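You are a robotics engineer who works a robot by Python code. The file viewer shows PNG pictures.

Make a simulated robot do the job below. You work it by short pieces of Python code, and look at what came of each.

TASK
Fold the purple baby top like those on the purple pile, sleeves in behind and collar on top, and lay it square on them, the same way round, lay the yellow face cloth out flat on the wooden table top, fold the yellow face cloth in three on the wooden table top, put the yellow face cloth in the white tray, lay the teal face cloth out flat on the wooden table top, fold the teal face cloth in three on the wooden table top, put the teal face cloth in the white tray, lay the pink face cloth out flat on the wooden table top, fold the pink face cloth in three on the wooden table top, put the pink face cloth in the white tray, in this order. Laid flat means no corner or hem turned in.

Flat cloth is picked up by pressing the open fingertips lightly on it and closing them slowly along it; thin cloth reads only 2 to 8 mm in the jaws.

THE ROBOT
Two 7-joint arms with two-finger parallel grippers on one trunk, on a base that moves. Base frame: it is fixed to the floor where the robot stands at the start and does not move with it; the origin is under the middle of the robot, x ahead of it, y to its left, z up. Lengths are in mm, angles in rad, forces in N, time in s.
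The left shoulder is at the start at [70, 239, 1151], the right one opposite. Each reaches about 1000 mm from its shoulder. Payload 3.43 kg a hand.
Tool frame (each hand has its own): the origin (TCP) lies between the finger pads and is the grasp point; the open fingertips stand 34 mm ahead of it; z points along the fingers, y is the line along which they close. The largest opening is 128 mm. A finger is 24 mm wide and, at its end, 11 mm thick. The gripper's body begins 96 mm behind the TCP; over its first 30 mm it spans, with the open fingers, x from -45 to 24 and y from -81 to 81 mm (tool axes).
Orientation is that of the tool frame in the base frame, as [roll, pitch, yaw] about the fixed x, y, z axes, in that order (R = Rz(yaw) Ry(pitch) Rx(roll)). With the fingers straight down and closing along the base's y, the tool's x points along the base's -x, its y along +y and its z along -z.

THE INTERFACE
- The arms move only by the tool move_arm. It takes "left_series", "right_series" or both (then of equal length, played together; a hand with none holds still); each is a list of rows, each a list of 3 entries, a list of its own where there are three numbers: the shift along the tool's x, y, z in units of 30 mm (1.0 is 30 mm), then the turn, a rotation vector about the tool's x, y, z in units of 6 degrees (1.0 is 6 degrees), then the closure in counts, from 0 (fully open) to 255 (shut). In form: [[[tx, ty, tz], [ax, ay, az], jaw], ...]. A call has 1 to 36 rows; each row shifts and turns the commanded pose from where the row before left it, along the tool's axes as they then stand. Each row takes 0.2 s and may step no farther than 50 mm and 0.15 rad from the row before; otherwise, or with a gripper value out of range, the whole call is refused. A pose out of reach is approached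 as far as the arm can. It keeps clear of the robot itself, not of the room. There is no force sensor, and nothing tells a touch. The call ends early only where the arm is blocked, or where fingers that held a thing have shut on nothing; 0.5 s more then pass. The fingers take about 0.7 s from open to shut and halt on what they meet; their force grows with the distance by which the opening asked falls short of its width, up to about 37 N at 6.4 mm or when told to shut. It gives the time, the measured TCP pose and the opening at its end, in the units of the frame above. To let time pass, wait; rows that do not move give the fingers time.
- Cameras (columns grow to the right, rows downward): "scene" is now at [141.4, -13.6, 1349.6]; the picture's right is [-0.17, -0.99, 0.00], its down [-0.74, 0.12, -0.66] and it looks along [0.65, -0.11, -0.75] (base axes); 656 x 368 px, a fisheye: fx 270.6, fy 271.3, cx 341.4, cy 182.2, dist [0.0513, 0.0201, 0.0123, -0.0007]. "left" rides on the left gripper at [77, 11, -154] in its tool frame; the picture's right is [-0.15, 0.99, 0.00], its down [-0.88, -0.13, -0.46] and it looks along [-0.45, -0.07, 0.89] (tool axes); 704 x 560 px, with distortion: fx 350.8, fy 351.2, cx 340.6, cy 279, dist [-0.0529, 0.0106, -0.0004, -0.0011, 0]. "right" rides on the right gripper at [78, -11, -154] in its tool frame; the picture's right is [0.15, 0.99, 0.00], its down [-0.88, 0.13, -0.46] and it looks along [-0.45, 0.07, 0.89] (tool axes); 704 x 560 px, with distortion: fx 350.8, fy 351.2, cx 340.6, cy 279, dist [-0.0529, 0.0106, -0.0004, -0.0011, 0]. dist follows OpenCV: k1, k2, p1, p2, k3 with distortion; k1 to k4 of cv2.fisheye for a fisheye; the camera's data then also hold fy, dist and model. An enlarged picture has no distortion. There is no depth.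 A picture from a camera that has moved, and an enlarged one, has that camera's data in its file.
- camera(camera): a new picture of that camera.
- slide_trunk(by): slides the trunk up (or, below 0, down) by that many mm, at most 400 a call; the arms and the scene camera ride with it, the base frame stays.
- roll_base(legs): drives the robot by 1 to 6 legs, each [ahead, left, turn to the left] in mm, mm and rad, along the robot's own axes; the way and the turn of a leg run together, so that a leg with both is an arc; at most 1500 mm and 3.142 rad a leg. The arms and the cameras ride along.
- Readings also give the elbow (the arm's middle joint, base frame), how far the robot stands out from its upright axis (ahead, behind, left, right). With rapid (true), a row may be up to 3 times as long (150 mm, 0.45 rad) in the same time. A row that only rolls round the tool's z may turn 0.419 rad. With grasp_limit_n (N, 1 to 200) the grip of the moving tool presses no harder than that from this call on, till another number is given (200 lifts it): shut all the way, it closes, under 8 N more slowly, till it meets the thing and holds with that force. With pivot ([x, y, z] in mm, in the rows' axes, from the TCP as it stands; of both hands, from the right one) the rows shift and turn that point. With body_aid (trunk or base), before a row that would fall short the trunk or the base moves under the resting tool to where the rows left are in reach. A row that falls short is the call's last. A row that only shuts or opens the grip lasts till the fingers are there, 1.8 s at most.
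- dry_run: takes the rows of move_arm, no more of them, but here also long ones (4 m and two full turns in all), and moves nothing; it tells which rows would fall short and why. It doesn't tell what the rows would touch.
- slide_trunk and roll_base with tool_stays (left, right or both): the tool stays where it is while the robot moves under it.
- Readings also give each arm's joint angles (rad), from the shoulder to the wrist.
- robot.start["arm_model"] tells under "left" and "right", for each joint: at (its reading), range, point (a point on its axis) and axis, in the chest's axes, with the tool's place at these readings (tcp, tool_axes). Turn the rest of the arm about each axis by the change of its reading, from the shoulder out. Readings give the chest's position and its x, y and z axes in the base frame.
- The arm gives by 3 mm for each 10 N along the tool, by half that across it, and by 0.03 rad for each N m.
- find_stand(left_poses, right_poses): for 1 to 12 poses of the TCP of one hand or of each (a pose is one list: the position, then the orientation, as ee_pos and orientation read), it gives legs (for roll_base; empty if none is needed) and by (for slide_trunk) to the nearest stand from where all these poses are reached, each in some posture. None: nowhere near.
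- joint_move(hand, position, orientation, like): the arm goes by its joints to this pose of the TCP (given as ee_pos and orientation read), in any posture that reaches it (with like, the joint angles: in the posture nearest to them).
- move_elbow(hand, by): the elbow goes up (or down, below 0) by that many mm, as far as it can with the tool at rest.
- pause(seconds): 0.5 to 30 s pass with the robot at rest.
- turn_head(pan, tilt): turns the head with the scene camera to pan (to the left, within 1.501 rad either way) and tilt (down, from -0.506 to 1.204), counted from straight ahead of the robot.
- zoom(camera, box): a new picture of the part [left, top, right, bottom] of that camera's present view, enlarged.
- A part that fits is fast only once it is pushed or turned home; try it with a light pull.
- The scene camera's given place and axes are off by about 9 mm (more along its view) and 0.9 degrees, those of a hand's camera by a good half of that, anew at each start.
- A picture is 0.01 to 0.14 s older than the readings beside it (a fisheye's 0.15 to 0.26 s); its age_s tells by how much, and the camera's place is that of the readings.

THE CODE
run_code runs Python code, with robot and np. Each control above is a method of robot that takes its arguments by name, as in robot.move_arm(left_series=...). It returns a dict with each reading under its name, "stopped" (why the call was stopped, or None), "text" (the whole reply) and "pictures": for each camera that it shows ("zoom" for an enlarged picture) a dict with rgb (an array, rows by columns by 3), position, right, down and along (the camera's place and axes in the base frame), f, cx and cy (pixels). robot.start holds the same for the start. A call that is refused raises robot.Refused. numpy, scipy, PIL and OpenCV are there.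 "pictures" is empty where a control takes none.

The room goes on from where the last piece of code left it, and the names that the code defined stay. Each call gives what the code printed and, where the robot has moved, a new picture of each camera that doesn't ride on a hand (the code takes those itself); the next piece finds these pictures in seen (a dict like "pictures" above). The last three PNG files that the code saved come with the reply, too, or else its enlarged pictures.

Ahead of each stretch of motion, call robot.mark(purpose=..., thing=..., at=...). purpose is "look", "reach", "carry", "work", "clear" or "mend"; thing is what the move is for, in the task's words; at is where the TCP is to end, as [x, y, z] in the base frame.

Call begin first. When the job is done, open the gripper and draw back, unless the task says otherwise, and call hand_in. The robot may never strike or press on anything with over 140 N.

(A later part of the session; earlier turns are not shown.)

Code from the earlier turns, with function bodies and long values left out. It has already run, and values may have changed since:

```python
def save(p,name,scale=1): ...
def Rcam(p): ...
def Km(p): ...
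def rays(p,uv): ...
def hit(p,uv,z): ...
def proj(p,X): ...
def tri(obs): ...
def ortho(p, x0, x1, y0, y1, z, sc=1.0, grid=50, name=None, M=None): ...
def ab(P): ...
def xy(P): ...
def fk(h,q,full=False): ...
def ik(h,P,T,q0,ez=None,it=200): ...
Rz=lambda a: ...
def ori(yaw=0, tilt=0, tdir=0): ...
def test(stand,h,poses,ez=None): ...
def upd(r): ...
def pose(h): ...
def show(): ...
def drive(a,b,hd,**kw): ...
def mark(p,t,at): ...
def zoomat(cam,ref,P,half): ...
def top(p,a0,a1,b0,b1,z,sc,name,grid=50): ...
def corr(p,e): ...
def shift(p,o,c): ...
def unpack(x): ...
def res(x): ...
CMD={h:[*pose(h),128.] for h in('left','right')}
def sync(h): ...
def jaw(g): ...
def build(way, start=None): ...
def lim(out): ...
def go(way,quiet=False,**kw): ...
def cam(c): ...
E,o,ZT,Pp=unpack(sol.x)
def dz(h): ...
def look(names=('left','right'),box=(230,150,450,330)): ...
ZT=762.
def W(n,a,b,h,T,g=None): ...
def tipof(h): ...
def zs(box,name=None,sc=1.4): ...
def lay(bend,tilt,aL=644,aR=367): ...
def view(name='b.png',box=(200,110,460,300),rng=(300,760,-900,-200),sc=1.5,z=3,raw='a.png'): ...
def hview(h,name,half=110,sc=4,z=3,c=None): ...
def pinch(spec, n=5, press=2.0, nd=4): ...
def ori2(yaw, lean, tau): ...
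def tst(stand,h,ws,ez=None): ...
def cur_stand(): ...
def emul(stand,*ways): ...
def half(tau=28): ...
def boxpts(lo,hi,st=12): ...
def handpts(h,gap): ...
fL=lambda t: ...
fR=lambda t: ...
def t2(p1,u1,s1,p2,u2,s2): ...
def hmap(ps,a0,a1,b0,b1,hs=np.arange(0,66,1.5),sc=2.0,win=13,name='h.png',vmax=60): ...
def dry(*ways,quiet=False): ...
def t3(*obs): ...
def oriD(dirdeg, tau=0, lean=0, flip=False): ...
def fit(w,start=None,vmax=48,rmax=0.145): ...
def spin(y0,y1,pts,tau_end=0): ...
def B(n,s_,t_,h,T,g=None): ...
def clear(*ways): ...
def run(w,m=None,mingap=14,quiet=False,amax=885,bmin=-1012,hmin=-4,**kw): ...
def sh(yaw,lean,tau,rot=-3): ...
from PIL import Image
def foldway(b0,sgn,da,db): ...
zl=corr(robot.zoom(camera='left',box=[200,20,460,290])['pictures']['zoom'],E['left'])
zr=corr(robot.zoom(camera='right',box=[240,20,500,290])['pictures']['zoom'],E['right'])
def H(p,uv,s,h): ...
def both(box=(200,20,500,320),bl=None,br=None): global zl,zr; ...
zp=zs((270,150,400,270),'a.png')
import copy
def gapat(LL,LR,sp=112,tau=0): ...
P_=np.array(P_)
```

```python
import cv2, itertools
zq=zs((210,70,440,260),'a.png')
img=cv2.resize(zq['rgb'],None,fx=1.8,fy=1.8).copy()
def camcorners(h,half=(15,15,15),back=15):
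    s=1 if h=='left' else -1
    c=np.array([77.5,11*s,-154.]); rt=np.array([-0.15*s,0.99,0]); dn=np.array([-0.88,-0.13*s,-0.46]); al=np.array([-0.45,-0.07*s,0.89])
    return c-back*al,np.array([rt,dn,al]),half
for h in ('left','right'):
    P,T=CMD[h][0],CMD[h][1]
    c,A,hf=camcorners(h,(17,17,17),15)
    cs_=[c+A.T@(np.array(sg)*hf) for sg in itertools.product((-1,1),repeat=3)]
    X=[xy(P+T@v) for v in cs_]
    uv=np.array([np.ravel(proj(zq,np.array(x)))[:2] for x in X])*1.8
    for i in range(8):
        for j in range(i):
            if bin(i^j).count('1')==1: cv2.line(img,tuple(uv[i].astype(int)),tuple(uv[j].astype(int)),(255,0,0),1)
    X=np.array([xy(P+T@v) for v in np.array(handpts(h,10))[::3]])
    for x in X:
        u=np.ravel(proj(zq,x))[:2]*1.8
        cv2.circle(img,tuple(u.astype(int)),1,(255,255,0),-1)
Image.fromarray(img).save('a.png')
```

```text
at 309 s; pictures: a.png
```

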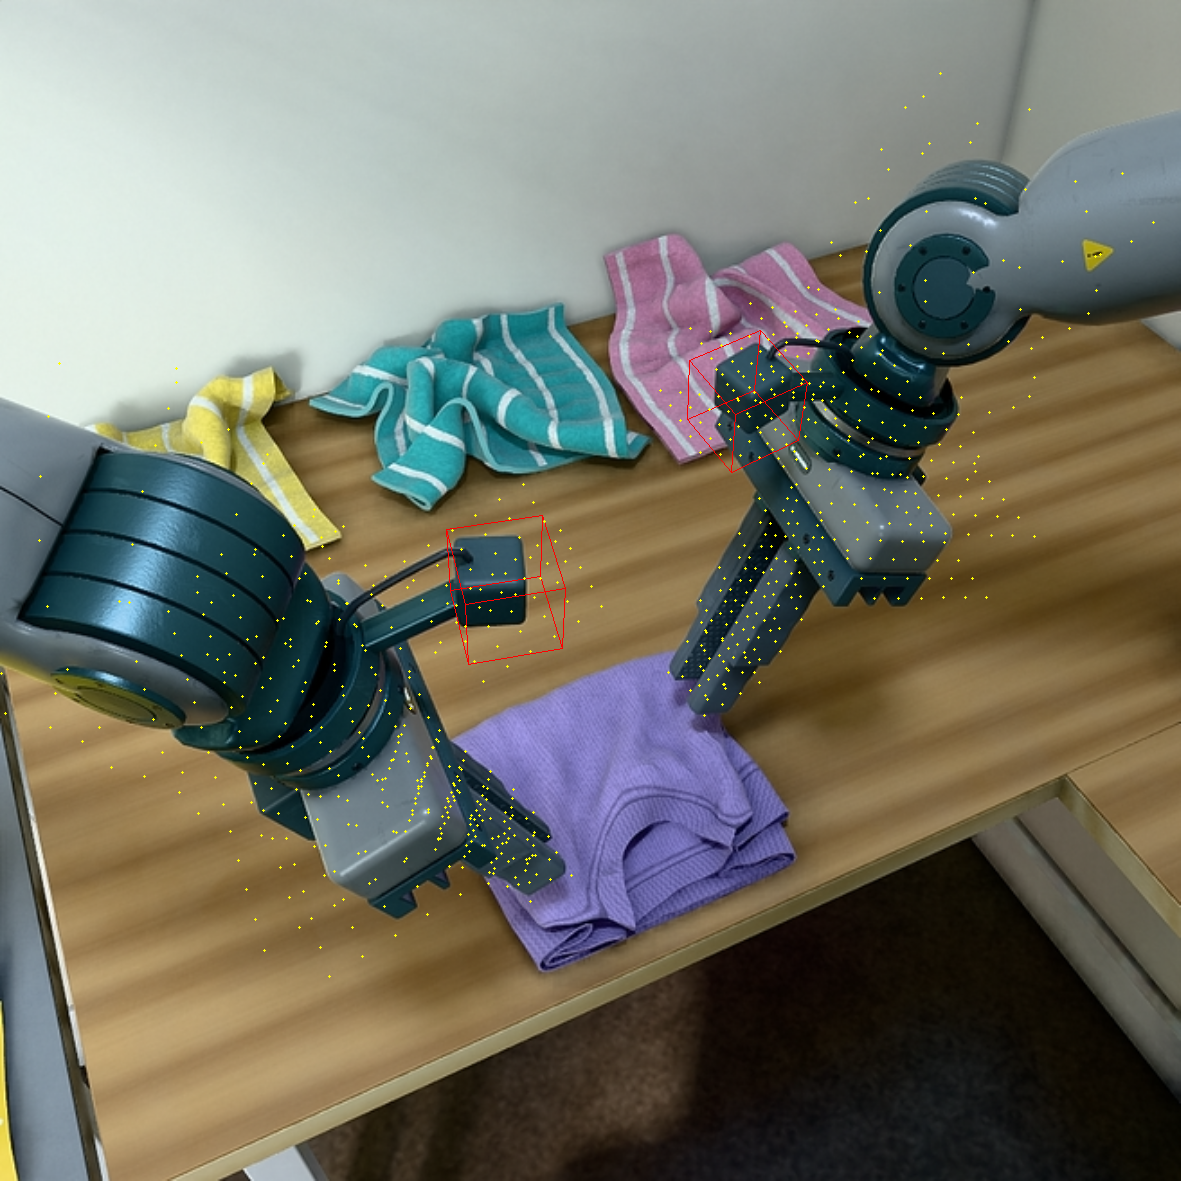

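```python
_hp_old=handpts
def handpts(h,gap):
    Pn=np.array(_hp_old(h,gap)); Pn=Pn[Pn[:,0]<57]
    c,A,hf=camcorners(h)
    bx=np.array(boxpts((-15,-15,-15),(15,15,15),6))@A+c
    s=1 if h=='left' else -1
    br=np.array([[x,s*11*x/80+dy,-170+dz_] for x in range(50,80,6) for dy in (-8,8) for dz_ in (-14,8)])
    return np.vstack([Pn,bx,br])
def gtest(w):
    sv=copy.deepcopy(CMD)
    for h in w: CMD[h]=[np.array(w[h][0][1],float),w[h][0][2],0]
    try: return clear(w)
    finally: CMD.update(sv)
for LL,LR,tl,tr in [(26,0,0,0),(24,0,8,0),(22,0,8,0),(20,0,10,0),(16,0,12,0),(20,0,6,-3)]:
    print(LL,LR,tl,tr,end=' ')
    gtest({'left':[W(1,391,-377,45,ori2(90,LL,tl),0)],'right':[W(1,395,-494,45,ori2(-90,LR,tr),0)]})
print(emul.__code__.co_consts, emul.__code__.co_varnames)
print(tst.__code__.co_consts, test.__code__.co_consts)
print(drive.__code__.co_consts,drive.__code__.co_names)
```

```text
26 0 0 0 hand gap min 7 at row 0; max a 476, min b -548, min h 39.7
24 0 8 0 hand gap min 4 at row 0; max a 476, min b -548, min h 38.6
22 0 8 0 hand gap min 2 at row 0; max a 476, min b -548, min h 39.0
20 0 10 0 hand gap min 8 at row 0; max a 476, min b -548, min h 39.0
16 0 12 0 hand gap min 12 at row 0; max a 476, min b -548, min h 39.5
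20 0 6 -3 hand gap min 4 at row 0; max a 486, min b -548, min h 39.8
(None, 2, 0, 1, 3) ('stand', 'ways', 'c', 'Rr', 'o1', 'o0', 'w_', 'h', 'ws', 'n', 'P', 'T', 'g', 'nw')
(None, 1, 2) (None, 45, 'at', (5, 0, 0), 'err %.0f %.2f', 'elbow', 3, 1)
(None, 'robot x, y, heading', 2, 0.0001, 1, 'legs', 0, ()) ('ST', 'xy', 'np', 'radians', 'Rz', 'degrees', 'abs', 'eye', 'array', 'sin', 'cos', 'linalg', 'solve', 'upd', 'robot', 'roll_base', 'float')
at 309 s; pictures: none, as the robot has not moved
```

```python
def oy(yaw,lean,tau,dy): 
    # lean about the a axis, after yawing the jaws by dy
    return ori2(yaw+dy,lean,tau)
for LL,tl,dl,dr in [(30,0,0,0),(28,3,8,8),(26,3,10,10),(24,3,12,12),(22,4,14,14),(20,4,15,15),(26,4,6,12),(28,0,-10,-10),(24,-3,-12,-12)]:
    print(LL,tl,dl,dr,end=' ')
    gtest({'left':[W(1,391,-377,45,oy(90,LL,tl,dl),0)],'right':[W(1,395,-494,45,oy(-90,0,0,dr),0)]})
print(oy(90,26,0,10))
```

```text
30 0 0 0 hand gap min 21 at row 0; max a 476, min b -548, min h 39.0
28 3 8 8 hand gap min 16 at row 0; max a 481, min b -550, min h 39.2
26 3 10 10 hand gap min 9 at row 0; max a 483, min b -552, min h 39.4
24 3 12 12 hand gap min 2 at row 0; max a 484, min b -555, min h 39.7
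22 4 14 14 hand gap min 2 at row 0; max a 484, min b -557, min h 40.2
20 4 15 15 hand gap min 1 at row 0; max a 485, min b -558, min h 40.6
26 4 6 12 hand gap min 10 at row 0; max a 484, min b -555, min h 39.4
28 0 -10 -10 hand gap min 17 at row 0; max a 479, min b -552, min h 38.6
24 -3 -12 -12 hand gap min 4 at row 0; max a 488, min b -555, min h 39.7
[[ 0.2 -1.   0. ]
 [-0.9 -0.2 -0.4]
 [ 0.4  0.1 -0.9]]
at 309 s; pictures: none, as the robot has not moved
```

```python
TLc=ori2(90,30,0); TRc=ori2(-90,0,0)
def lay_way(h,b,lean,yaw):
    return [W(1,410,b,200,ori2(yaw,lean,0),0),W(1,380,b,150,ori2(yaw,lean,8),0),W(1,330,b,110,ori2(yaw,lean,15),0),W(1,280,b,60,ori2(yaw,lean,10),0),W(1,270,b,30,ori2(yaw,lean,0),0)]
for st_ in [(60,-290,-10),(40,-300,-10),(30,-320,-15),(60,-310,-20)]:
    print(st_)
    S_=(st_[0],st_[1],st_[2],1155)
    try:
        tst(S_,'left',lay_way('left',-841,30,90)); tst(S_,'right',lay_way('right',-958,0,-90))
    except Exception as e: print('err',e)
```

```text
(60, -290, -10)
left [ 410.  -824.   991.4] err 0 0.00 elbow [ 612.3 -458.7 1306.9] [ 2.   0.3 -2.   1.9 -1.7  0.9  1. ]
left [ 375.9 -824.   941.2] err 0 0.00 elbow [ 574.  -506.3 1296.1] [ 1.9  0.2 -2.1  1.9 -2.   1.   1.3]
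left [ 322.4 -824.   900.4] err 0 0.00 elbow [ 515.6 -559.  1277.5] [ 1.9  0.  -2.1  1.9 -2.1  1.1  1.4]
left [ 274.9 -824.   851. ] err 0 0.00 elbow [ 498.3 -581.9 1231.2] [ 1.8 -0.  -2.1  1.9 -2.1  1.1  1.5]
left [ 270.  -824.   821.4] err 0 0.00 elbow [ 530.  -568.8 1193.2] [ 1.7  0.  -2.1  1.9 -2.2  0.9  1.5]
right [ 410. -958.  996.] err 0 0.00 elbow [  84.7 -872.6 1196.7] [ 1.7  0.2 -1.5  1.  -1.5  1.7 -1.7]
right [ 375.3 -958.   945.7] err 0 0.00 elbow [   9.6 -901.5 1158.9] [ 1.6  0.4 -1.5  1.3 -1.6  1.5 -1.6]
right [ 321.2 -958.   904.8] err 0 0.00 elbow [ -75.  -913.3 1126.2] [ 1.5  0.6 -1.5  1.6 -1.6  1.3 -1.6]
right [ 274.1 -958.   855.5] err 0 0.00 elbow [-101.3 -912.3 1109.3] [ 1.4  0.7 -1.5  1.6 -1.7  1.3 -1.6]
right [ 270. -958.  826.] err 0 0.00 elbow [ -62.  -910.5 1105.4] [ 1.4  0.6 -1.6  1.5 -1.7  1.5 -1.6]
(40, -300, -10)
left [ 410.  -824.   991.4] err 0 0.00 elbow [ 606.2 -452.2 1303.3] [ 2.   0.4 -2.   1.9 -1.7  0.9  1. ]
left [ 375.9 -824.   941.2] err 0 0.00 elbow [ 571.2 -500.8 1292.7] [ 1.9  0.3 -2.1  1.9 -2.   1.   1.2]
left [ 322.4 -824.   900.4] err 0 0.00 elbow [ 516.2 -556.3 1274.3] [ 1.9  0.1 -2.1  2.  -2.1  1.1  1.4]
left [ 274.9 -824.   851. ] err 0 0.00 elbow [ 499.7 -580.1 1227.8] [ 1.8  0.  -2.1  1.9 -2.2  1.1  1.5]
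left [ 270.  -824.   821.4] err 0 0.00 elbow [ 530.2 -565.1 1189.8] [ 1.7  0.1 -2.1  1.9 -2.2  0.9  1.5]
right [ 410. -958.  996.] err 0 0.00 elbow [  84.6 -872.6 1197.4] [ 1.7  0.2 -1.5  1.  -1.5  1.7 -1.7]
right [ 375.3 -958.   945.7] err 0 0.00 elbow [   8.8 -906.2 1159.8] [ 1.6  0.4 -1.5  1.3 -1.6  1.5 -1.6]
right [ 321.2 -958.   904.8] err 0 0.00 elbow [ -76.1 -922.  1126.8] [ 1.5  0.6 -1.5  1.5 -1.6  1.3 -1.6]
right [ 274.1 -958.   855.5] err 0 0.00 elbow [-102.5 -922.1 1109.4] [ 1.4  0.7 -1.5  1.6 -1.7  1.3 -1.6]
right [ 270. -958.  826.] err 0 0.00 elbow [ -63.  -918.6 1105.5] [ 1.4  0.6 -1.6  1.5 -1.7  1.5 -1.6]
(30, -320, -15)
left [ 410.  -824.   991.4] err 0 0.00 elbow [ 626.8 -463.5 1288.8] [ 2.   0.6 -2.   2.  -1.8  1.   1. ]
left [ 375.9 -824.   941.2] err 0 0.00 elbow [ 594.9 -517.5 1276.6] [ 1.9  0.4 -2.   2.1 -2.   1.1  1.3]
left [ 322.4 -824.   900.4] err 0 0.00 elbow [ 540.2 -581.1 1257.8] [ 1.8  0.2 -2.1  2.1 -2.2  1.2  1.4]
left [ 274.9 -824.   851. ] err 0 0.00 elbow [ 521.4 -606.8 1210.6] [ 1.7  0.2 -2.1  2.1 -2.2  1.2  1.5]
left [ 270.  -824.   821.4] err 0 0.00 elbow [ 550.7 -587.8 1173. ] [ 1.6  0.3 -2.   2.  -2.3  1.   1.6]
right [ 410. -958.  996.] err 0 0.00 elbow [  87.8 -860.7 1199. ] [ 1.7  0.  -1.5  0.9 -1.5  1.7 -1.8]
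right [ 375.3 -958.   945.7] err 0 0.00 elbow [   9.3 -902.6 1161.5] [ 1.6  0.2 -1.5  1.2 -1.6  1.5 -1.6]
right [ 321.2 -958.   904.8] err 0 0.00 elbow [ -76.3 -924.4 1127.3] [ 1.5  0.4 -1.5  1.5 -1.6  1.3 -1.6]
right [ 274.1 -958.   855.5] err 0 0.00 elbow [-102.9 -926.1 1109. ] [ 1.4  0.5 -1.6  1.5 -1.7  1.3 -1.6]
right [ 270. -958.  826.] err 0 0.00 elbow [ -63.2 -920.1 1105.5] [ 1.4  0.4 -1.6  1.4 -1.7  1.5 -1.6]
(60, -310, -20)
left [ 410.  -824.   991.4] err 0 0.00 elbow [ 654.6 -489.2 1283.2] [ 2.   0.6 -2.   2.1 -1.9  1.   1.1]
left [ 375.9 -824.   941.2] err 0 0.00 elbow [ 617.1 -545.9 1270.4] [ 1.9  0.5 -2.   2.1 -2.1  1.1  1.3]
left [ 322.4 -824.   900.4] err 0 0.00 elbow [ 555.  -609.5 1251.6] [ 1.8  0.3 -2.   2.1 -2.1  1.3  1.5]
left [ 274.9 -824.   851. ] err 0 0.00 elbow [ 532.9 -634.3 1204.4] [ 1.7  0.2 -2.   2.1 -2.2  1.3  1.6]
left [ 270.  -824.   821.4] err 0 0.00 elbow [ 564.  -616.1 1167. ] [ 1.6  0.3 -2.   2.1 -2.3  1.1  1.6]
right [ 410. -958.  996.] err 0 0.00 elbow [  94.8 -839.8 1199.4] [ 1.7 -0.  -1.5  0.8 -1.5  1.7 -1.8]
right [ 375.3 -958.   945.7] err 0 0.00 elbow [  13.7 -880.7 1161.4] [ 1.6  0.2 -1.5  1.2 -1.6  1.5 -1.7]
right [ 321.2 -958.   904.8] err 0 0.00 elbow [ -73.  -900.2 1126.2] [ 1.5  0.4 -1.5  1.4 -1.6  1.3 -1.6]
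right [ 274.1 -958.   855.5] err 0 0.00 elbow [ -99.7 -901.1 1107.9] [ 1.4  0.4 -1.6  1.5 -1.7  1.3 -1.6]
right [ 270. -958.  826.] err 0 0.00 elbow [ -59.7 -896.2 1105. ] [ 1.4  0.3 -1.6  1.4 -1.7  1.5 -1.7]
at 309 s; pictures: none, as the robot has not moved
```

```python
sync('left'); sync('right')
TLc=ori2(90,30,3); TRc=ori2(-90,0,5)
w={'left':[W(3,395,-377,50,TLc,37),W(1,395,-378,34,TLc,37),W(3,395,-379,6,TLc,37),W(5,395,-379,4.5,TLc,0),W(1,395,-379,4.5,TLc,0)],
   'right':[W(3,400,-495,56,ori2(-90,-3,5),40),W(1,397,-495,36,TRc,40),W(3,397,-495,1.5,TRc,40),W(5,396,-495,-1.0,TRc,0),W(1,396,-495,-1.0,TRc,0)]}
r=run(w,('reach','purple baby top',(395,-437,35)))
zp=zs((270,150,400,270),'a.png')
both(bl=(170,20,560,330),br=(120,20,510,330))
```

```text
hand gap min 20 at row 8; max a 517, min b -673, min h -2.3
dry (x1): every row is in reach
t 318.0 stop None stand [ -70.8 -215.9] hd 27.0 chest z 1155.7
left [ 393.7 -361.2  802.4] z-ax [0.05, -0.51, -0.86] y-ax [-1.0, 0.01, -0.06] gap 7.3 elbow [ 499.2   36.8 1159. ] q [1.62, 0.49, -2.12, 2.2, -2.32, 0.73, 0.77]
right [ 394.8 -494.1  801.7] z-ax [0.1, -0.0, -0.99] y-ax [0.99, 0.0, 0.1] gap 7.7 elbow [ 241.1 -748.8 1219. ] q [1.78, 0.47, -2.2, 2.05, -1.76, 0.98, -0.28]
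  dev left [0.3 0.8 6.5] rot 0.013 gap 7.3
  dev right [1.7 0.9 6.8] rot 0.014 gap 7.7
at 318 s; pictures: scene, a.png, b.png, c.png
```

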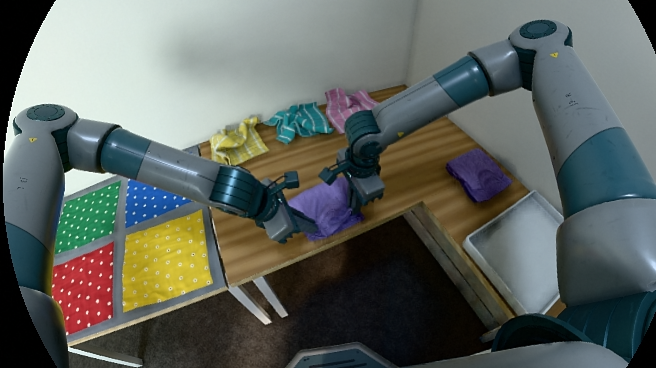

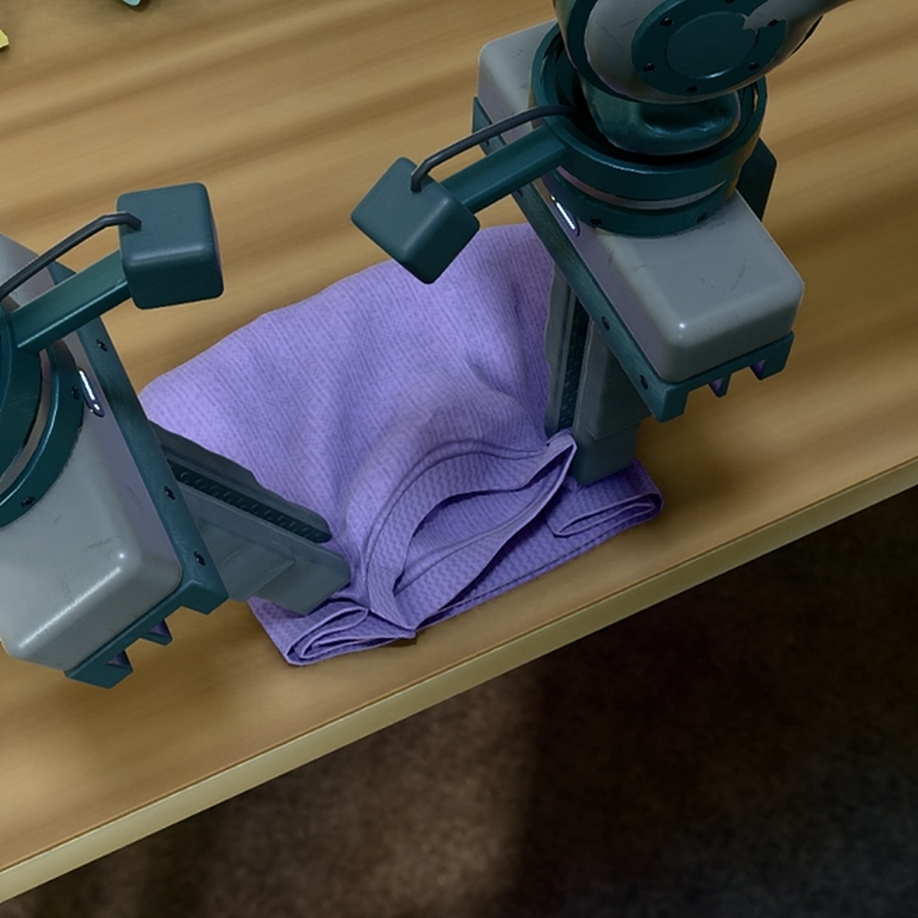

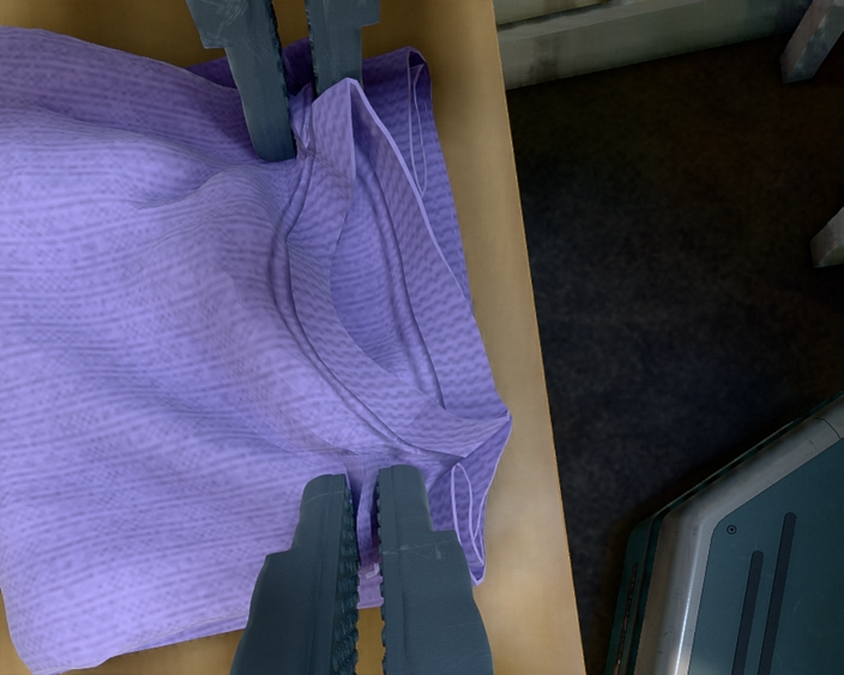

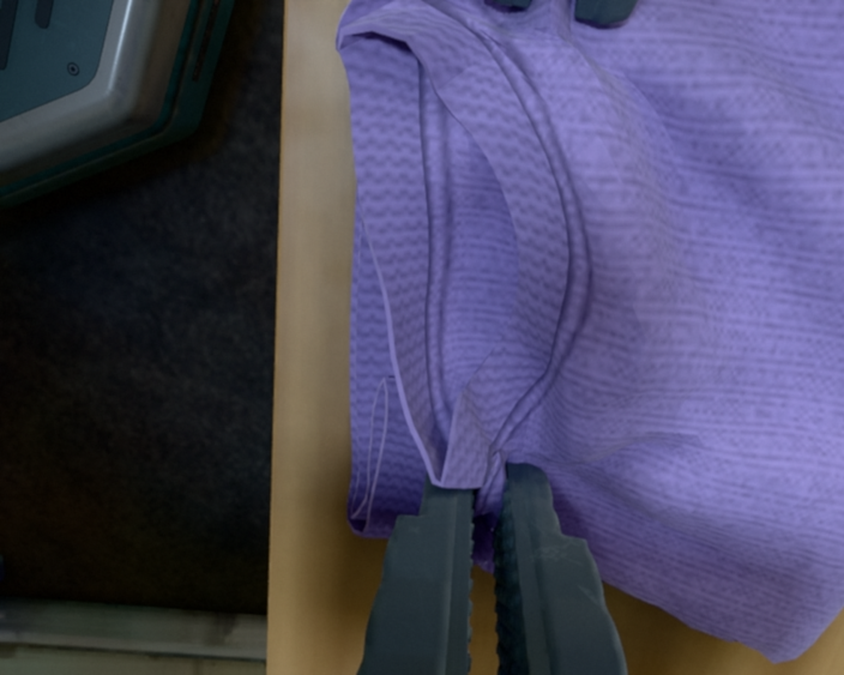

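```python
print('hemR',t3((zl,(415,47),1.2),(zr,(358,533),1.2),(zp,(662,503),1.4)))
print('hemL',t3((zl,(483,580),1.2),(zp,(288,660),1.4)))
top(zp,325,560,-560,-325,ZT+8,3.4,'a.png',grid=25)
zl2=corr(robot.zoom(camera='left',box=[280,180,400,310])['pictures']['zoom'],E['left']); save(zl2,'b.png',1.2)
zr2=corr(robot.zoom(camera='right',box=[270,180,410,320])['pictures']['zoom'],E['right']); save(zr2,'c.png',1.2)
```

```text
hemR (array([ 364.8, -508.5,    6.5]), [0.3, 1.1, 1.0])
hemL (array([ 367.1, -354.2,   10.2]), [0.4, 0.4])
at 318 s; pictures: a.png, b.png, c.png
```

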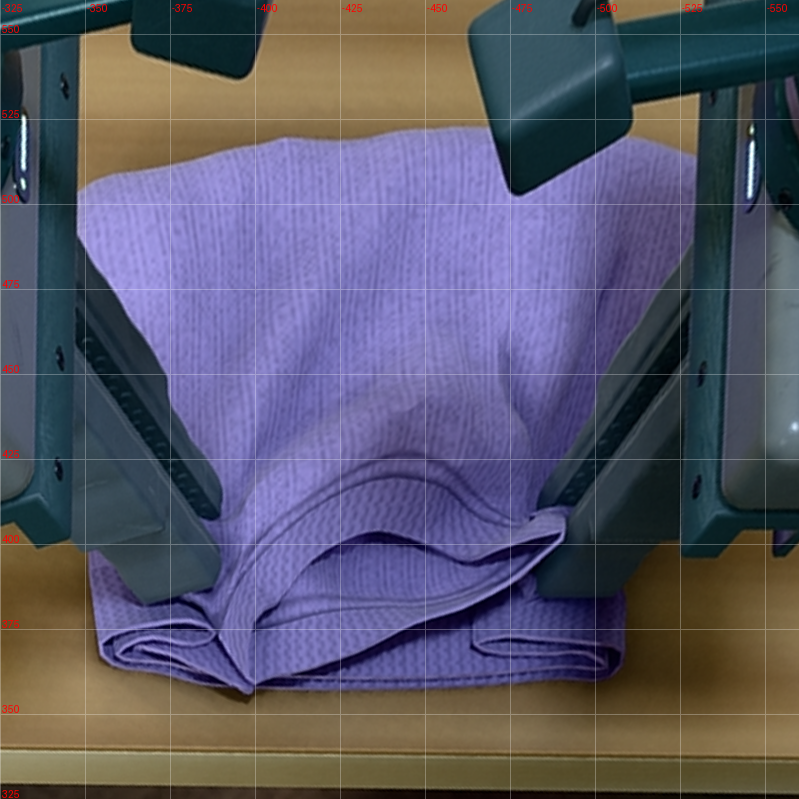

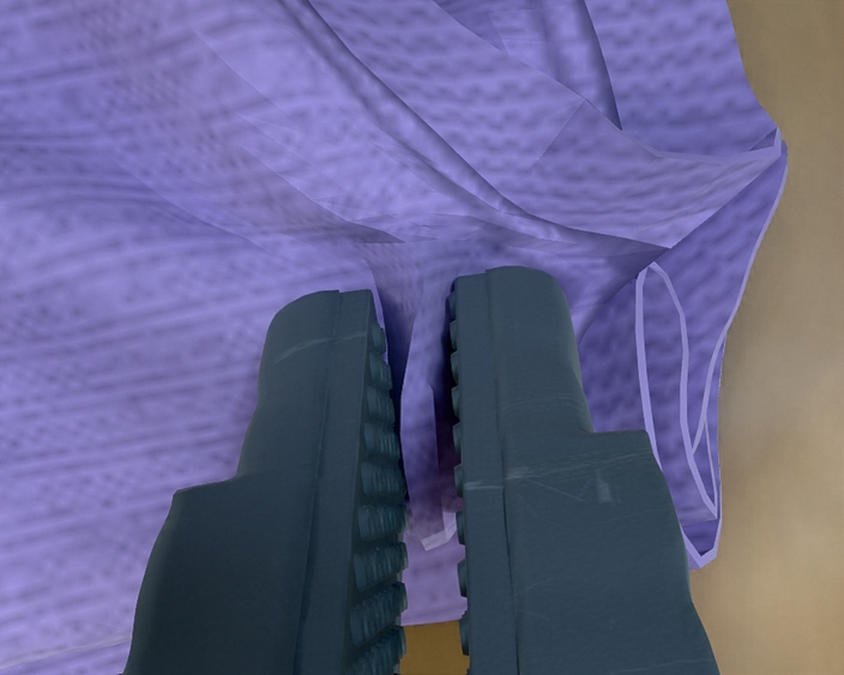

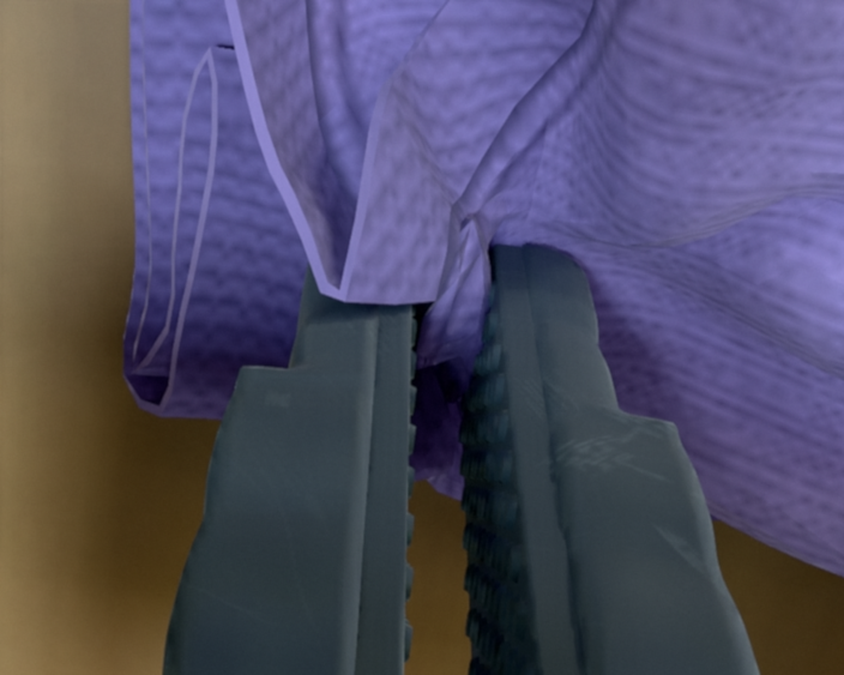

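```python
w={'left':[W(3,400,-379,50,ori2(90,30,3),0)],'right':[W(3,401,-495,45,ori2(-90,0,4),0)]}
r=run(w,('carry','purple baby top',(400,-437,80)))
zp=zs((270,150,400,270),'a.png')
both(bl=(170,20,560,330),br=(120,20,510,330))
```

```text
hand gap min 20 at row 3; max a 476, min b -549, min h -2.1
dry (x1): every row is in reach
t 320.0 stop None stand [ -70.8 -215.9] hd 27.0 chest z 1156.8
left [ 398.7 -361.4  841.9] z-ax [0.05, -0.5, -0.86] y-ax [-1.0, 0.0, -0.05] gap 4.2 elbow [ 497.1   38.9 1200. ] q [1.73, 0.5, -2.11, 2.23, -2.2, 0.71, 0.75]
right [ 398.5 -495.1  841.5] z-ax [0.07, -0.0, -1.0] y-ax [1.0, -0.0, 0.07] gap 6.4 elbow [ 234.1 -748.8 1249. ] q [1.85, 0.47, -2.17, 2.04, -1.63, 1.02, -0.36]
  dev left [0.3 0.6 0.5] rot 0.004 gap 4.2
  dev right [-0.1 -0.1  0.6] rot 0.000 gap 6.4
at 320 s; pictures: scene, a.png, b.png, c.png
```

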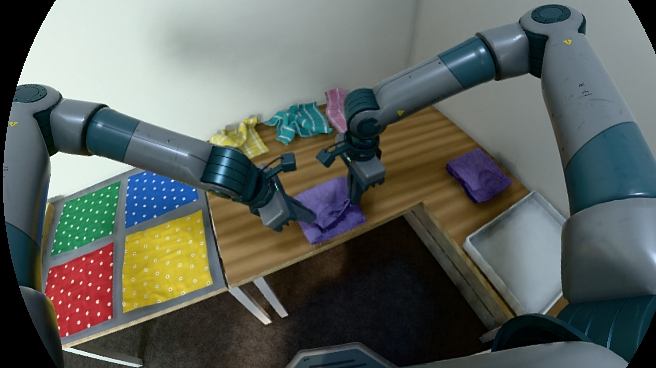

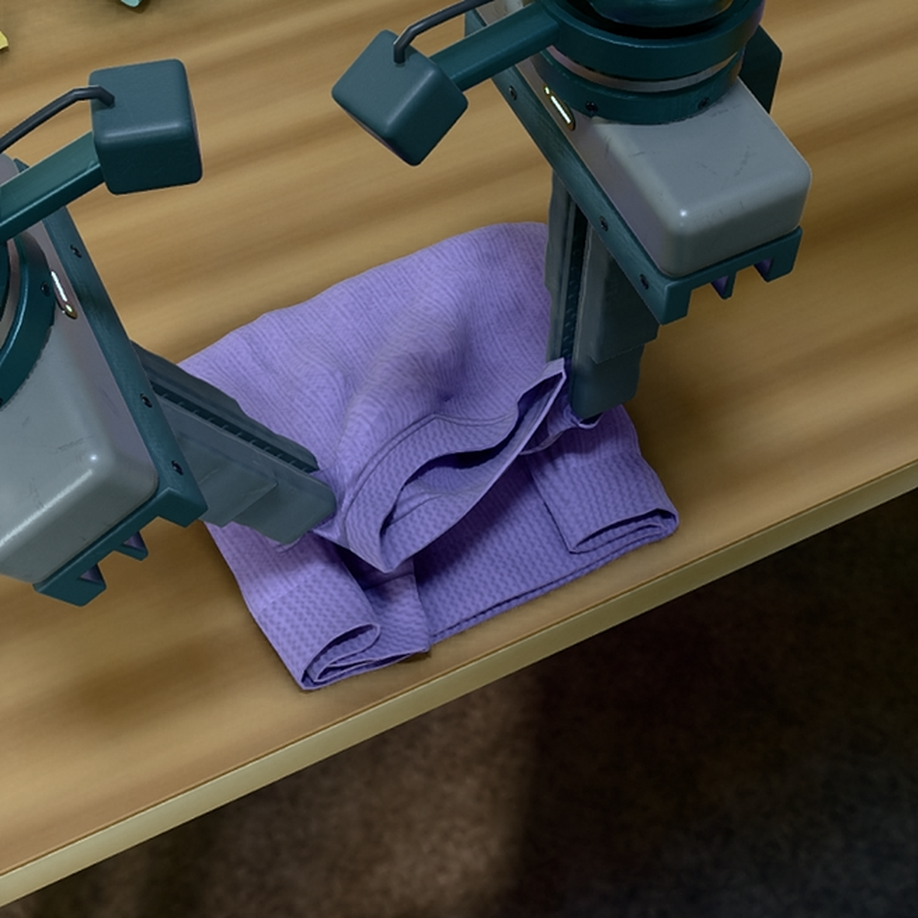

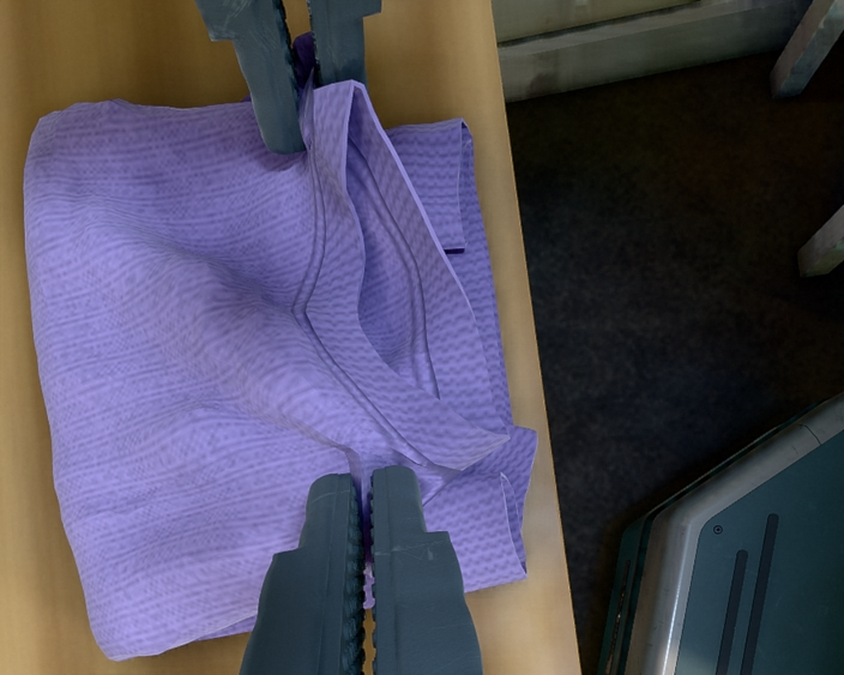

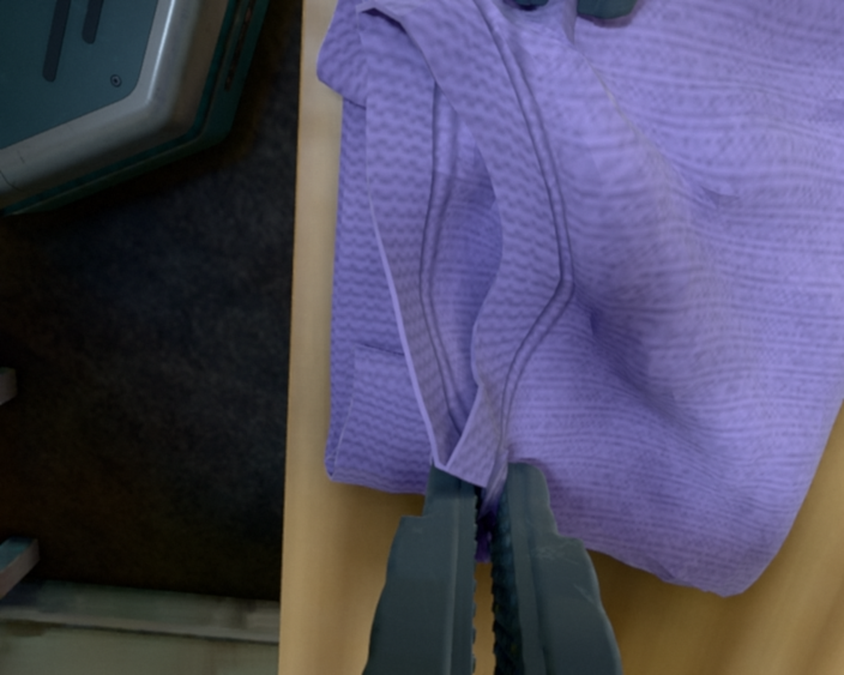

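```python
print('edge L cam',[H(zl,uv,1.2,0) for uv in [(495,10),(512,170),(540,400),(575,640)]])
print('edge R cam',[H(zr,uv,1.2,0) for uv in [(300,10),(293,250),(285,500),(279,660)]])
print('edge scene',[H(zp,uv,1.4,0) for uv in [(100,808),(450,655),(800,503)]])
print('hemR',t3((zl,(465,120),1.2),(zr,(329,476),1.2),(zp,(678,525),1.4)))
print('hemL',t3((zl,(526,577),1.2),(zp,(304,687),1.4)))
for tau in (45,55,65):
    w={'left':[W(10,310,-379,40,ori2(90,30,tau*.7),100),W(4,335,-379,-10,ori2(90,30,tau),100),W(4,338,-379,5,ori2(90,30,tau),0)],
       'right':[W(10,310,-495,40,ori2(-90,0,tau*.7),100),W(4,335,-495,-10,ori2(-90,0,tau),100),W(4,338,-495,5,ori2(-90,0,tau),0)]}
    print(tau,dry(w))
```

```text
edge L cam [array([ 339., -551.]), array([ 341., -493.]), array([ 343., -412.]), array([ 343., -331.])]
edge R cam [array([ 341., -386.]), array([ 341., -444.]), array([ 340., -523.]), array([ 339., -590.])]
edge scene [array([ 352., -278.]), array([ 348., -409.]), array([ 344., -558.])]
hemR (array([ 354.8, -509.7,    6. ]), [0.3, 0.7, 0.9])
hemL (array([ 356.5, -354.9,    9.4]), [1.2, 1.2])
dry (x1): left hand would fall short: row 8, 9, 13 (row 8: joint 4 at its end (1 is at the shoulder); short by 8.0 mm and 0.052 rad; another posture of the arm reaches the last pose; with body_aid the robot looks for a place from which the rows are in reach)
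right hand would fall short: row 8, 9, 10, 11 (row 8: joint 4 at its end (1 is at the shoulder); short by 8.0 mm and 0.035 rad; the last pose is in reach with the trunk moved by 50.0 mm; with body_aid the robot looks for a place from which the rows are in reach)
45 False
dry (x1): left hand would fall short: row 7, 8, 9, 13 (row 7: joint 4 at its end (1 is at the shoulder); short by 5.0 mm and 0.017 rad; another posture of the arm reaches the last pose; with body_aid the robot looks for a place from which the rows are in reach)
right hand would fall short: row 7, 8, 9, 10, 11, 12 (row 7: joint 4 at its end (1 is at the shoulder); short by 6.0 mm and 0.035 rad; the last pose is in reach with the trunk moved by 50.0 mm; with body_aid the robot looks for a place from which the rows are in reach)
55 False
dry (x1): left hand would fall short: row 7, 8, 9, 13, 14 (row 7: joint 4 at its end (1 is at the shoulder); short by 11.0 mm and 0.07 rad; another posture of the arm reaches the last pose; with body_aid the robot looks for a place from which the rows are in reach)
right hand would fall short: row 7, 8, 9, 10, 11, 12, 13 (row 7: joint 4 at its end (1 is at the shoulder); short by 13.0 mm and 0.07 rad; another posture of the arm reaches the last pose; with body_aid the robot looks for a place from which the rows are in reach)
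65 False
at 320 s; pictures: scene
```

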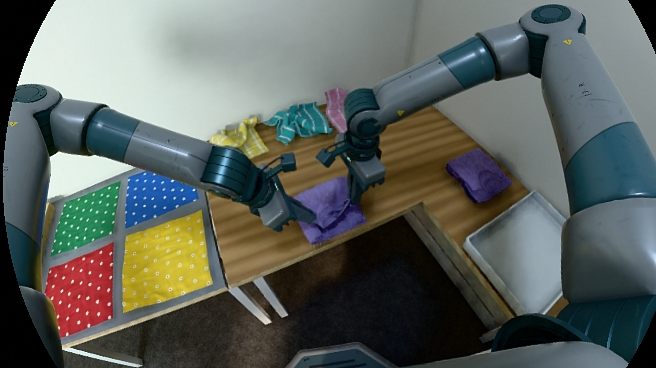

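```python
c0=cur_stand()
for dzz in (80,130):
  for tau in (55,65):
    w={'left':[W(10,310,-379,40,ori2(90,30,tau*.7),100),W(4,335,-379,-10,ori2(90,30,tau),100),W(4,338,-379,5,ori2(90,30,tau),0),W(4,375,-379,90,ori2(90,30,tau*.6),0),W(4,440,-379,190,ori2(90,30,10),0)],
       'right':[W(10,310,-495,40,ori2(-90,0,tau*.7),100),W(4,335,-495,-10,ori2(-90,0,tau),100),W(4,338,-495,5,ori2(-90,0,tau),0),W(4,375,-495,90,ori2(-90,0,tau*.6),0),W(4,440,-495,190,ori2(-90,0,10),0)]}
    print(dzz,tau); emul((c0[0],c0[1],c0[2],c0[3]+dzz),w)
```

```text
80 55
dry (x1): left hand would fall short: row 8, 9, 10, 11, 12, 13, 14 (row 8: joint 5 at its end (1 is at the shoulder); short by 14.0 mm and 0.07 rad; another posture of the arm reaches the last pose; with body_aid the robot looks for a place from which the rows are in reach)
right hand would fall short: row 10, 11, 12, 13, 14 (row 10: joint 4, 5 at its end (1 is at the shoulder); short by 11.0 mm and 0.07 rad; another posture of the arm reaches the last pose; with body_aid the robot looks for a place from which the rows are in reach)
80 65
LIMIT {'left_series': (26, 40.5, 0.155), 'right_series': (26, 41.1, 0.155)}
dry (x1): left hand would fall short: row 7, 8, 9, 10, 11, 12, 13, 14, 15, 16, 17, 18, 19, 20, 21, 22 (row 7: joint 5 at its end (1 is at the shoulder); short by 10.0 mm and 0.052 rad; another posture of the arm reaches the last pose; with body_aid the robot looks for a place from which the rows are in reach)
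right hand would fall short: row 8, 9, 10, 11, 12, 13, 14, 15, 16, 17, 18, 19, 20, 21 (row 8: joint 4 at its end (1 is at the shoulder); short by 11.0 mm and 0.052 rad; another posture of the arm reaches the last pose; with body_aid the robot looks for a place from which the rows are in reach)
130 55
dry (x1): left hand would fall short: row 7, 8, 9, 10, 11, 12, 13, 14 (row 7: joint 5 at its end (1 is at the shoulder); short by 12.0 mm and 0.052 rad; another posture of the arm reaches the last pose; with body_aid the robot looks for a place from which the rows are in reach)
right hand would fall short: row 9, 10, 11, 12, 13, 14 (row 9: joint 5 at its end (1 is at the shoulder); short by 13.0 mm and 0.052 rad; another posture of the arm reaches the last pose; with body_aid the robot looks for a place from which the rows are in reach)
130 65
LIMIT {'left_series': (26, 40.5, 0.155), 'right_series': (26, 41.1, 0.155)}
dry (x1): left hand would fall short: row 7, 8, 9, 10, 11, 12, 13, 14, 15, 16, 17, 18, 19, 20, 21, 22, 23 (row 7: joint 5 at its end (1 is at the shoulder); short by 24.0 mm and 0.087 rad; another posture of the arm reaches the last pose; with body_aid the robot looks for a place from which the rows are in reach)
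right hand would fall short: row 8, 9, 10, 11, 12, 13, 14, 15, 16, 17, 18, 19, 20, 21, 22 (row 8: joint 5 at its end (1 is at the shoulder); short by 13.0 mm and 0.052 rad; another posture of the arm reaches the last pose; with body_aid the robot looks for a place from which the rows are in reach)
at 320 s; pictures: scene
```

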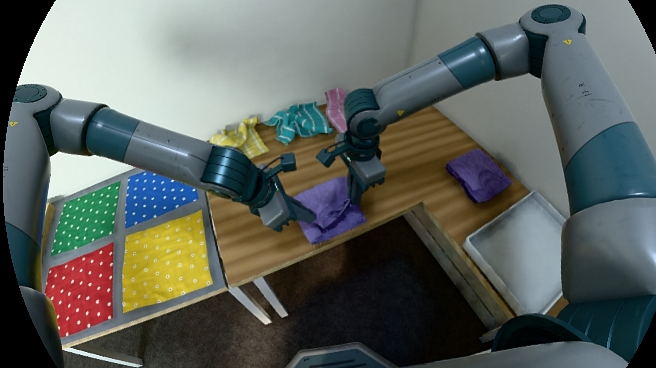

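```python
import io, contextlib, re
def wB(tau,LL=30,LR=0):
    return {'left':[W(10,318,-379,40,ori2(90,LL,tau*.7),100),W(4,335,-379,-10,ori2(90,LL,tau),100),W(4,338,-379,5,ori2(90,LL,tau),0),W(5,385,-379,90,ori2(90,LL,tau*.6),0),W(5,450,-379,190,ori2(90,LL,10),0)],
       'right':[W(10,318,-495,40,ori2(-90,LR,tau*.7),100),W(4,335,-495,-10,ori2(-90,LR,tau),100),W(4,338,-495,5,ori2(-90,LR,tau),0),W(5,385,-495,90,ori2(-90,LR,tau*.6),0),W(5,450,-495,190,ori2(-90,LR,10),0)]}
def qem(st_,*ws):
    f=io.StringIO()
    with contextlib.redirect_stdout(f): emul(st_,*ws)
    s_=f.getvalue()
    return 'OK' if 'every row' in s_ else ' | '.join(re.findall(r'(left|right) hand would fall short: row ([\d, ]+) \(row \d+: ([^(;]+)',s_).__iter__().__class__ and [' '.join(x) for x in re.findall(r'(left|right) hand would fall short: row ([\d, ]+) \(row \d+: ([^(;]+)',s_)])
for st_ in [(-71,-216,27,1100),(-130,-216,27,1155),(-130,-216,27,1100),(-180,-216,27,1155),(-180,-216,27,1080),(-130,-260,35,1155),(-71,-120,15,1155),(-110,-130,15,1120)]:
    print(st_,[qem(st_,wB(t)) for t in (50,60)])
```

```text
(-71, -216, 27, 1100) ['left 7, 8, 9, 10, 11 joint 4 at its end  | right 7, 8, 9, 10, 11, 12, 13, 14 joint 4 at its end ', 'left 6, 7, 8, 9, 10, 11 joint 4 at its end  | right 7, 8, 9, 10, 11, 12, 13, 14 joint 4 at its end ']
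(-130, -216, 27, 1155) ['left 11, 12, 13, 14 joint 5 at its end  | right 12, 13, 14 joint 5 at its end ', 'left 11, 12, 13 joint 3, 5 at its end  | right 11, 12, 13, 14 joint 4, 5 at its end ']
(-130, -216, 27, 1100) ['left 10, 14 joint 4 at its end  | right 11, 12 joint 4 at its end ', 'left 9, 14 joint 4 at its end  | right 9, 10, 11, 12, 13 joint 4 at its end ']
(-180, -216, 27, 1155) ['left 11, 12, 13, 14 joint 5 at its end  | right 13, 14 joint 5 at its end ', 'left 10, 11, 12, 13, 14 joint 5 at its end  | right 11, 12, 13, 14 joint 5 at its end ']
(-180, -216, 27, 1080) ['left 13, 14 joint 5 at its end  | right 14 joint 5 at its end ', 'left 12, 13 joint 3, 5 at its end  | right 12, 13, 14 joint 5 at its end ']
(-130, -260, 35, 1155) ['left 11, 12, 13, 14 joint 5 at its end  | right 9, 10, 11, 14 joint 4 at its end ', 'left 9, 10, 11, 12, 13, 14 joint 5 at its end  | right 8, 9, 10, 11, 12, 14 joint 4 at its end ']
(-71, -120, 15, 1155) ['OK', 'OK']
(-110, -130, 15, 1120) ['OK', 'OK']
at 320 s; pictures: scene
```

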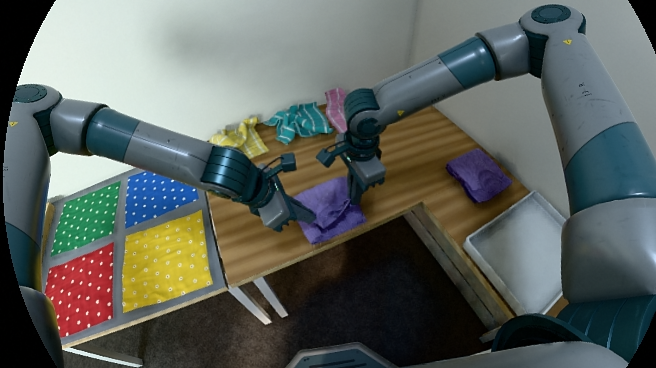

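```python
def wB(tau,db=0,LL=30,LR=0):
    o={}
    for h,b,y,l in (('left',-379+db,90,LL),('right',-495+db,-90,LR)):
        o[h]=[W(12,318,b,40,ori2(y,l,tau*.7),100),W(4,335,b,-10,ori2(y,l,tau),100),W(4,338,b,5,ori2(y,l,tau),0),W(5,385,b,90,ori2(y,l,tau*.6),0),W(5,450,b,190,ori2(y,l,15),0)]
    return o
def wP(t0=15,t1=42):
    o={}
    for h,b,y,l in (('left',-841,90,30),('right',-957,-90,0)):
        o[h]=[W(12,400,b,185,ori2(y,l,t0),0),W(3,370,b,135,ori2(y,l,t0+10),0),W(3,320,b,85,ori2(y,l,t1-5),0),W(3,280,b,40,ori2(y,l,t1),0),W(3,240,b,85,ori2(y,l,t1),0)]
    return o
for db in (-70,-105):
    print('here',db,[qem(c0,wB(t,db)) for t in (50,60)])
for st_ in [(-71,-216,10,1155),(-71,-216,0,1155),(-60,-230,-8,1155),(-30,-200,0,1155)]:
    print(st_,[qem(st_,wB(55,db)) for db in (0,-100)],'|| pile',qem(st_,wP()))
```

```text
here -70 ['right 10, 11, 13 joint 4 at its end ', 'right 9, 10, 11, 12, 13, 14 joint 4 at its end ']
here -105 ['right 12 joint 4 at its end ', 'right 10, 11, 12, 13 joint 4 at its end ']
(-71, -216, 10, 1155) ['left 6, 7, 8, 9, 10, 11, 12, 13 joint 4 at its end  | right 14, 15, 16 joint 5 at its end ', 'OK'] || pile left 22, 23, 24 the arm would meet the robot's body
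(-71, -216, 0, 1155) ['left 5, 6, 7, 8, 9, 10, 11, 12, 13, 14 joint 4 at its end  | right 14, 15, 16, 23, 29 joint 5 at its end ', 'left 8, 9, 10, 11, 12 joint 4 at its end '] || pile OK
(-60, -230, -8, 1155) ['left 5, 6, 7, 8, 9, 10, 11, 12, 13, 14, 15 joint 4 at its end  | right 9, 10, 11, 16 the arm would meet the other arm', 'left 6, 7, 8, 9, 10, 11, 12, 13 joint 4 at its end '] || pile OK
(-30, -200, 0, 1155) ['left 5, 6, 7, 8, 9, 10, 11, 12, 13 joint 4 at its end  | right 14, 15, 16 joint 5 at its end ', 'left 9, 10, 24, 25 joint 4 at its end '] || pile OK
at 320 s; pictures: scene
```

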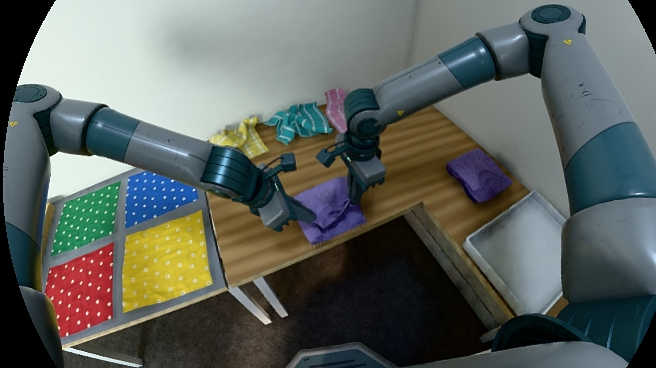

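```python
for st_ in [(-71,-216,5,1155),(-71,-216,3,1195),(-90,-216,2,1155),(-80,-200,2,1170),(-95,-205,0,1170),(-71,-216,7,1155),(-71,-216,13,1155)]:
    print(st_,[qem(st_,wB(t,-105)) for t in (52,62)],'|| pile',qem(st_,wP()))
```

```text
(-71, -216, 5, 1155) ['OK', 'left 15, 16 joint 3, 6 at its end '] || pile OK
(-71, -216, 3, 1195) ['OK', 'left 14, 15, 16 joint 3, 6 at its end '] || pile OK
(-90, -216, 2, 1155) ['left 11 joint 4 at its end ', 'left 15, 16, 24, 25, 26, 27, 28, 29 joint 3, 6 at its end '] || pile OK
(-80, -200, 2, 1170) ['OK', 'left 15, 16 joint 3, 6 at its end '] || pile OK
(-95, -205, 0, 1170) ['OK', 'left 15, 16 joint 3, 6 at its end '] || pile OK
(-71, -216, 7, 1155) ['OK', 'left 15, 16 joint 3, 6 at its end '] || pile OK
(-71, -216, 13, 1155) ['OK', 'OK'] || pile left 20, 21, 22, 23, 24 the arm would meet the robot's body
at 320 s; pictures: scene
```

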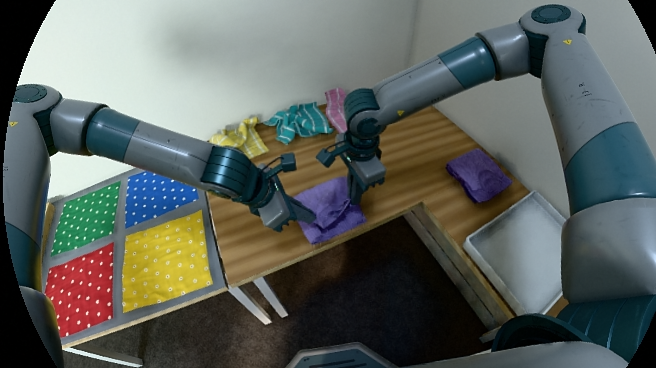

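```python
mark('mend','purple baby top',(400,-437,80))
r=drive(-71,-216,5,tool_stays='both')
show()
sync('left'); sync('right')
print(tipof('left'),tipof('right'))
TLc=ori2(90,30,3); TRc=ori2(-90,0,4)
w1={'left':[W(2,422,-379,46,TLc,0),W(3,418.5,-379,13,TLc,0),W(4,402,-379,11,TLc,38)],
   'right':[W(2,410,-496,42,TRc,0),W(3,405,-496,8,TRc,0),W(4,388,-496,6,TRc,40)]}
w2={'left':[W(6,346,-484,10,TLc,38),W(2,346,-484,55,TLc,38)],'right':[W(6,332,-601,5,TRc,40),W(2,332,-601,55,TRc,40)]}
print(dry(w1,w2))
```

```text
t 323.8 stop None stand [ -69.4 -216.2] hd 5.0 chest z 1156.1
left [ 399.9 -358.9  841.9] z-ax [0.05, -0.5, -0.87] y-ax [-1.0, 0.0, -0.05] gap 4.2 elbow [ 555.8   24.  1174. ] q [1.71, 1.0, -2.18, 2.51, -2.4, 0.89, 0.89]
right [ 400.6 -493.   841.1] z-ax [0.07, -0.0, -1.0] y-ax [1.0, 0.0, 0.07] gap 6.4 elbow [ 164.8 -707.8 1225. ] q [1.76, 0.04, -2.03, 1.71, -1.49, 1.06, -0.65]
[ 401.5 -375.9   50.5] [ 403.  -493.1   45.2]
dry (x1): every row is in reach
True
at 324 s; pictures: scene
```

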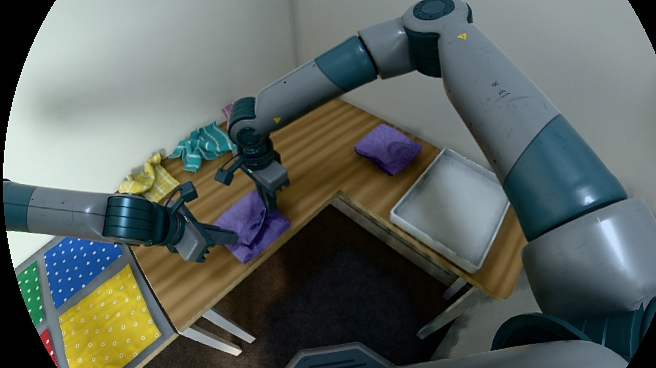

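```python
r=run(w1,('mend','purple baby top',(395,-437,40)))
zp=zs((190,165,320,285),'a.png')
both(bl=(170,20,560,330),br=(120,20,510,330))
```

```text
hand gap min 21 at row 0; max a 498, min b -550, min h 3.4
dry (x1): every row is in reach
t 326.1 stop None stand [ -69.3 -216.2] hd 5.0 chest z 1156.4
left [ 401.  -362.3  803.5] z-ax [0.05, -0.5, -0.87] y-ax [-1.0, 0.0, -0.06] gap 38.5 elbow [ 555.8   22.6 1132. ] q [1.54, 1.0, -2.1, 2.45, -2.49, 0.9, 0.87]
right [ 386.6 -495.8  803.2] z-ax [0.07, 0.0, -1.0] y-ax [1.0, 0.0, 0.07] gap 40.5 elbow [ 164.  -712.8 1202. ] q [1.71, 0.05, -2.07, 1.74, -1.57, 1.02, -0.6]
  dev left [ 0.5 -0.3  1.1] rot 0.004 gap 38.5
  dev right [1.  0.2 1.3] rot 0.005 gap 40.5
at 327 s; pictures: scene, a.png, b.png, c.png
```

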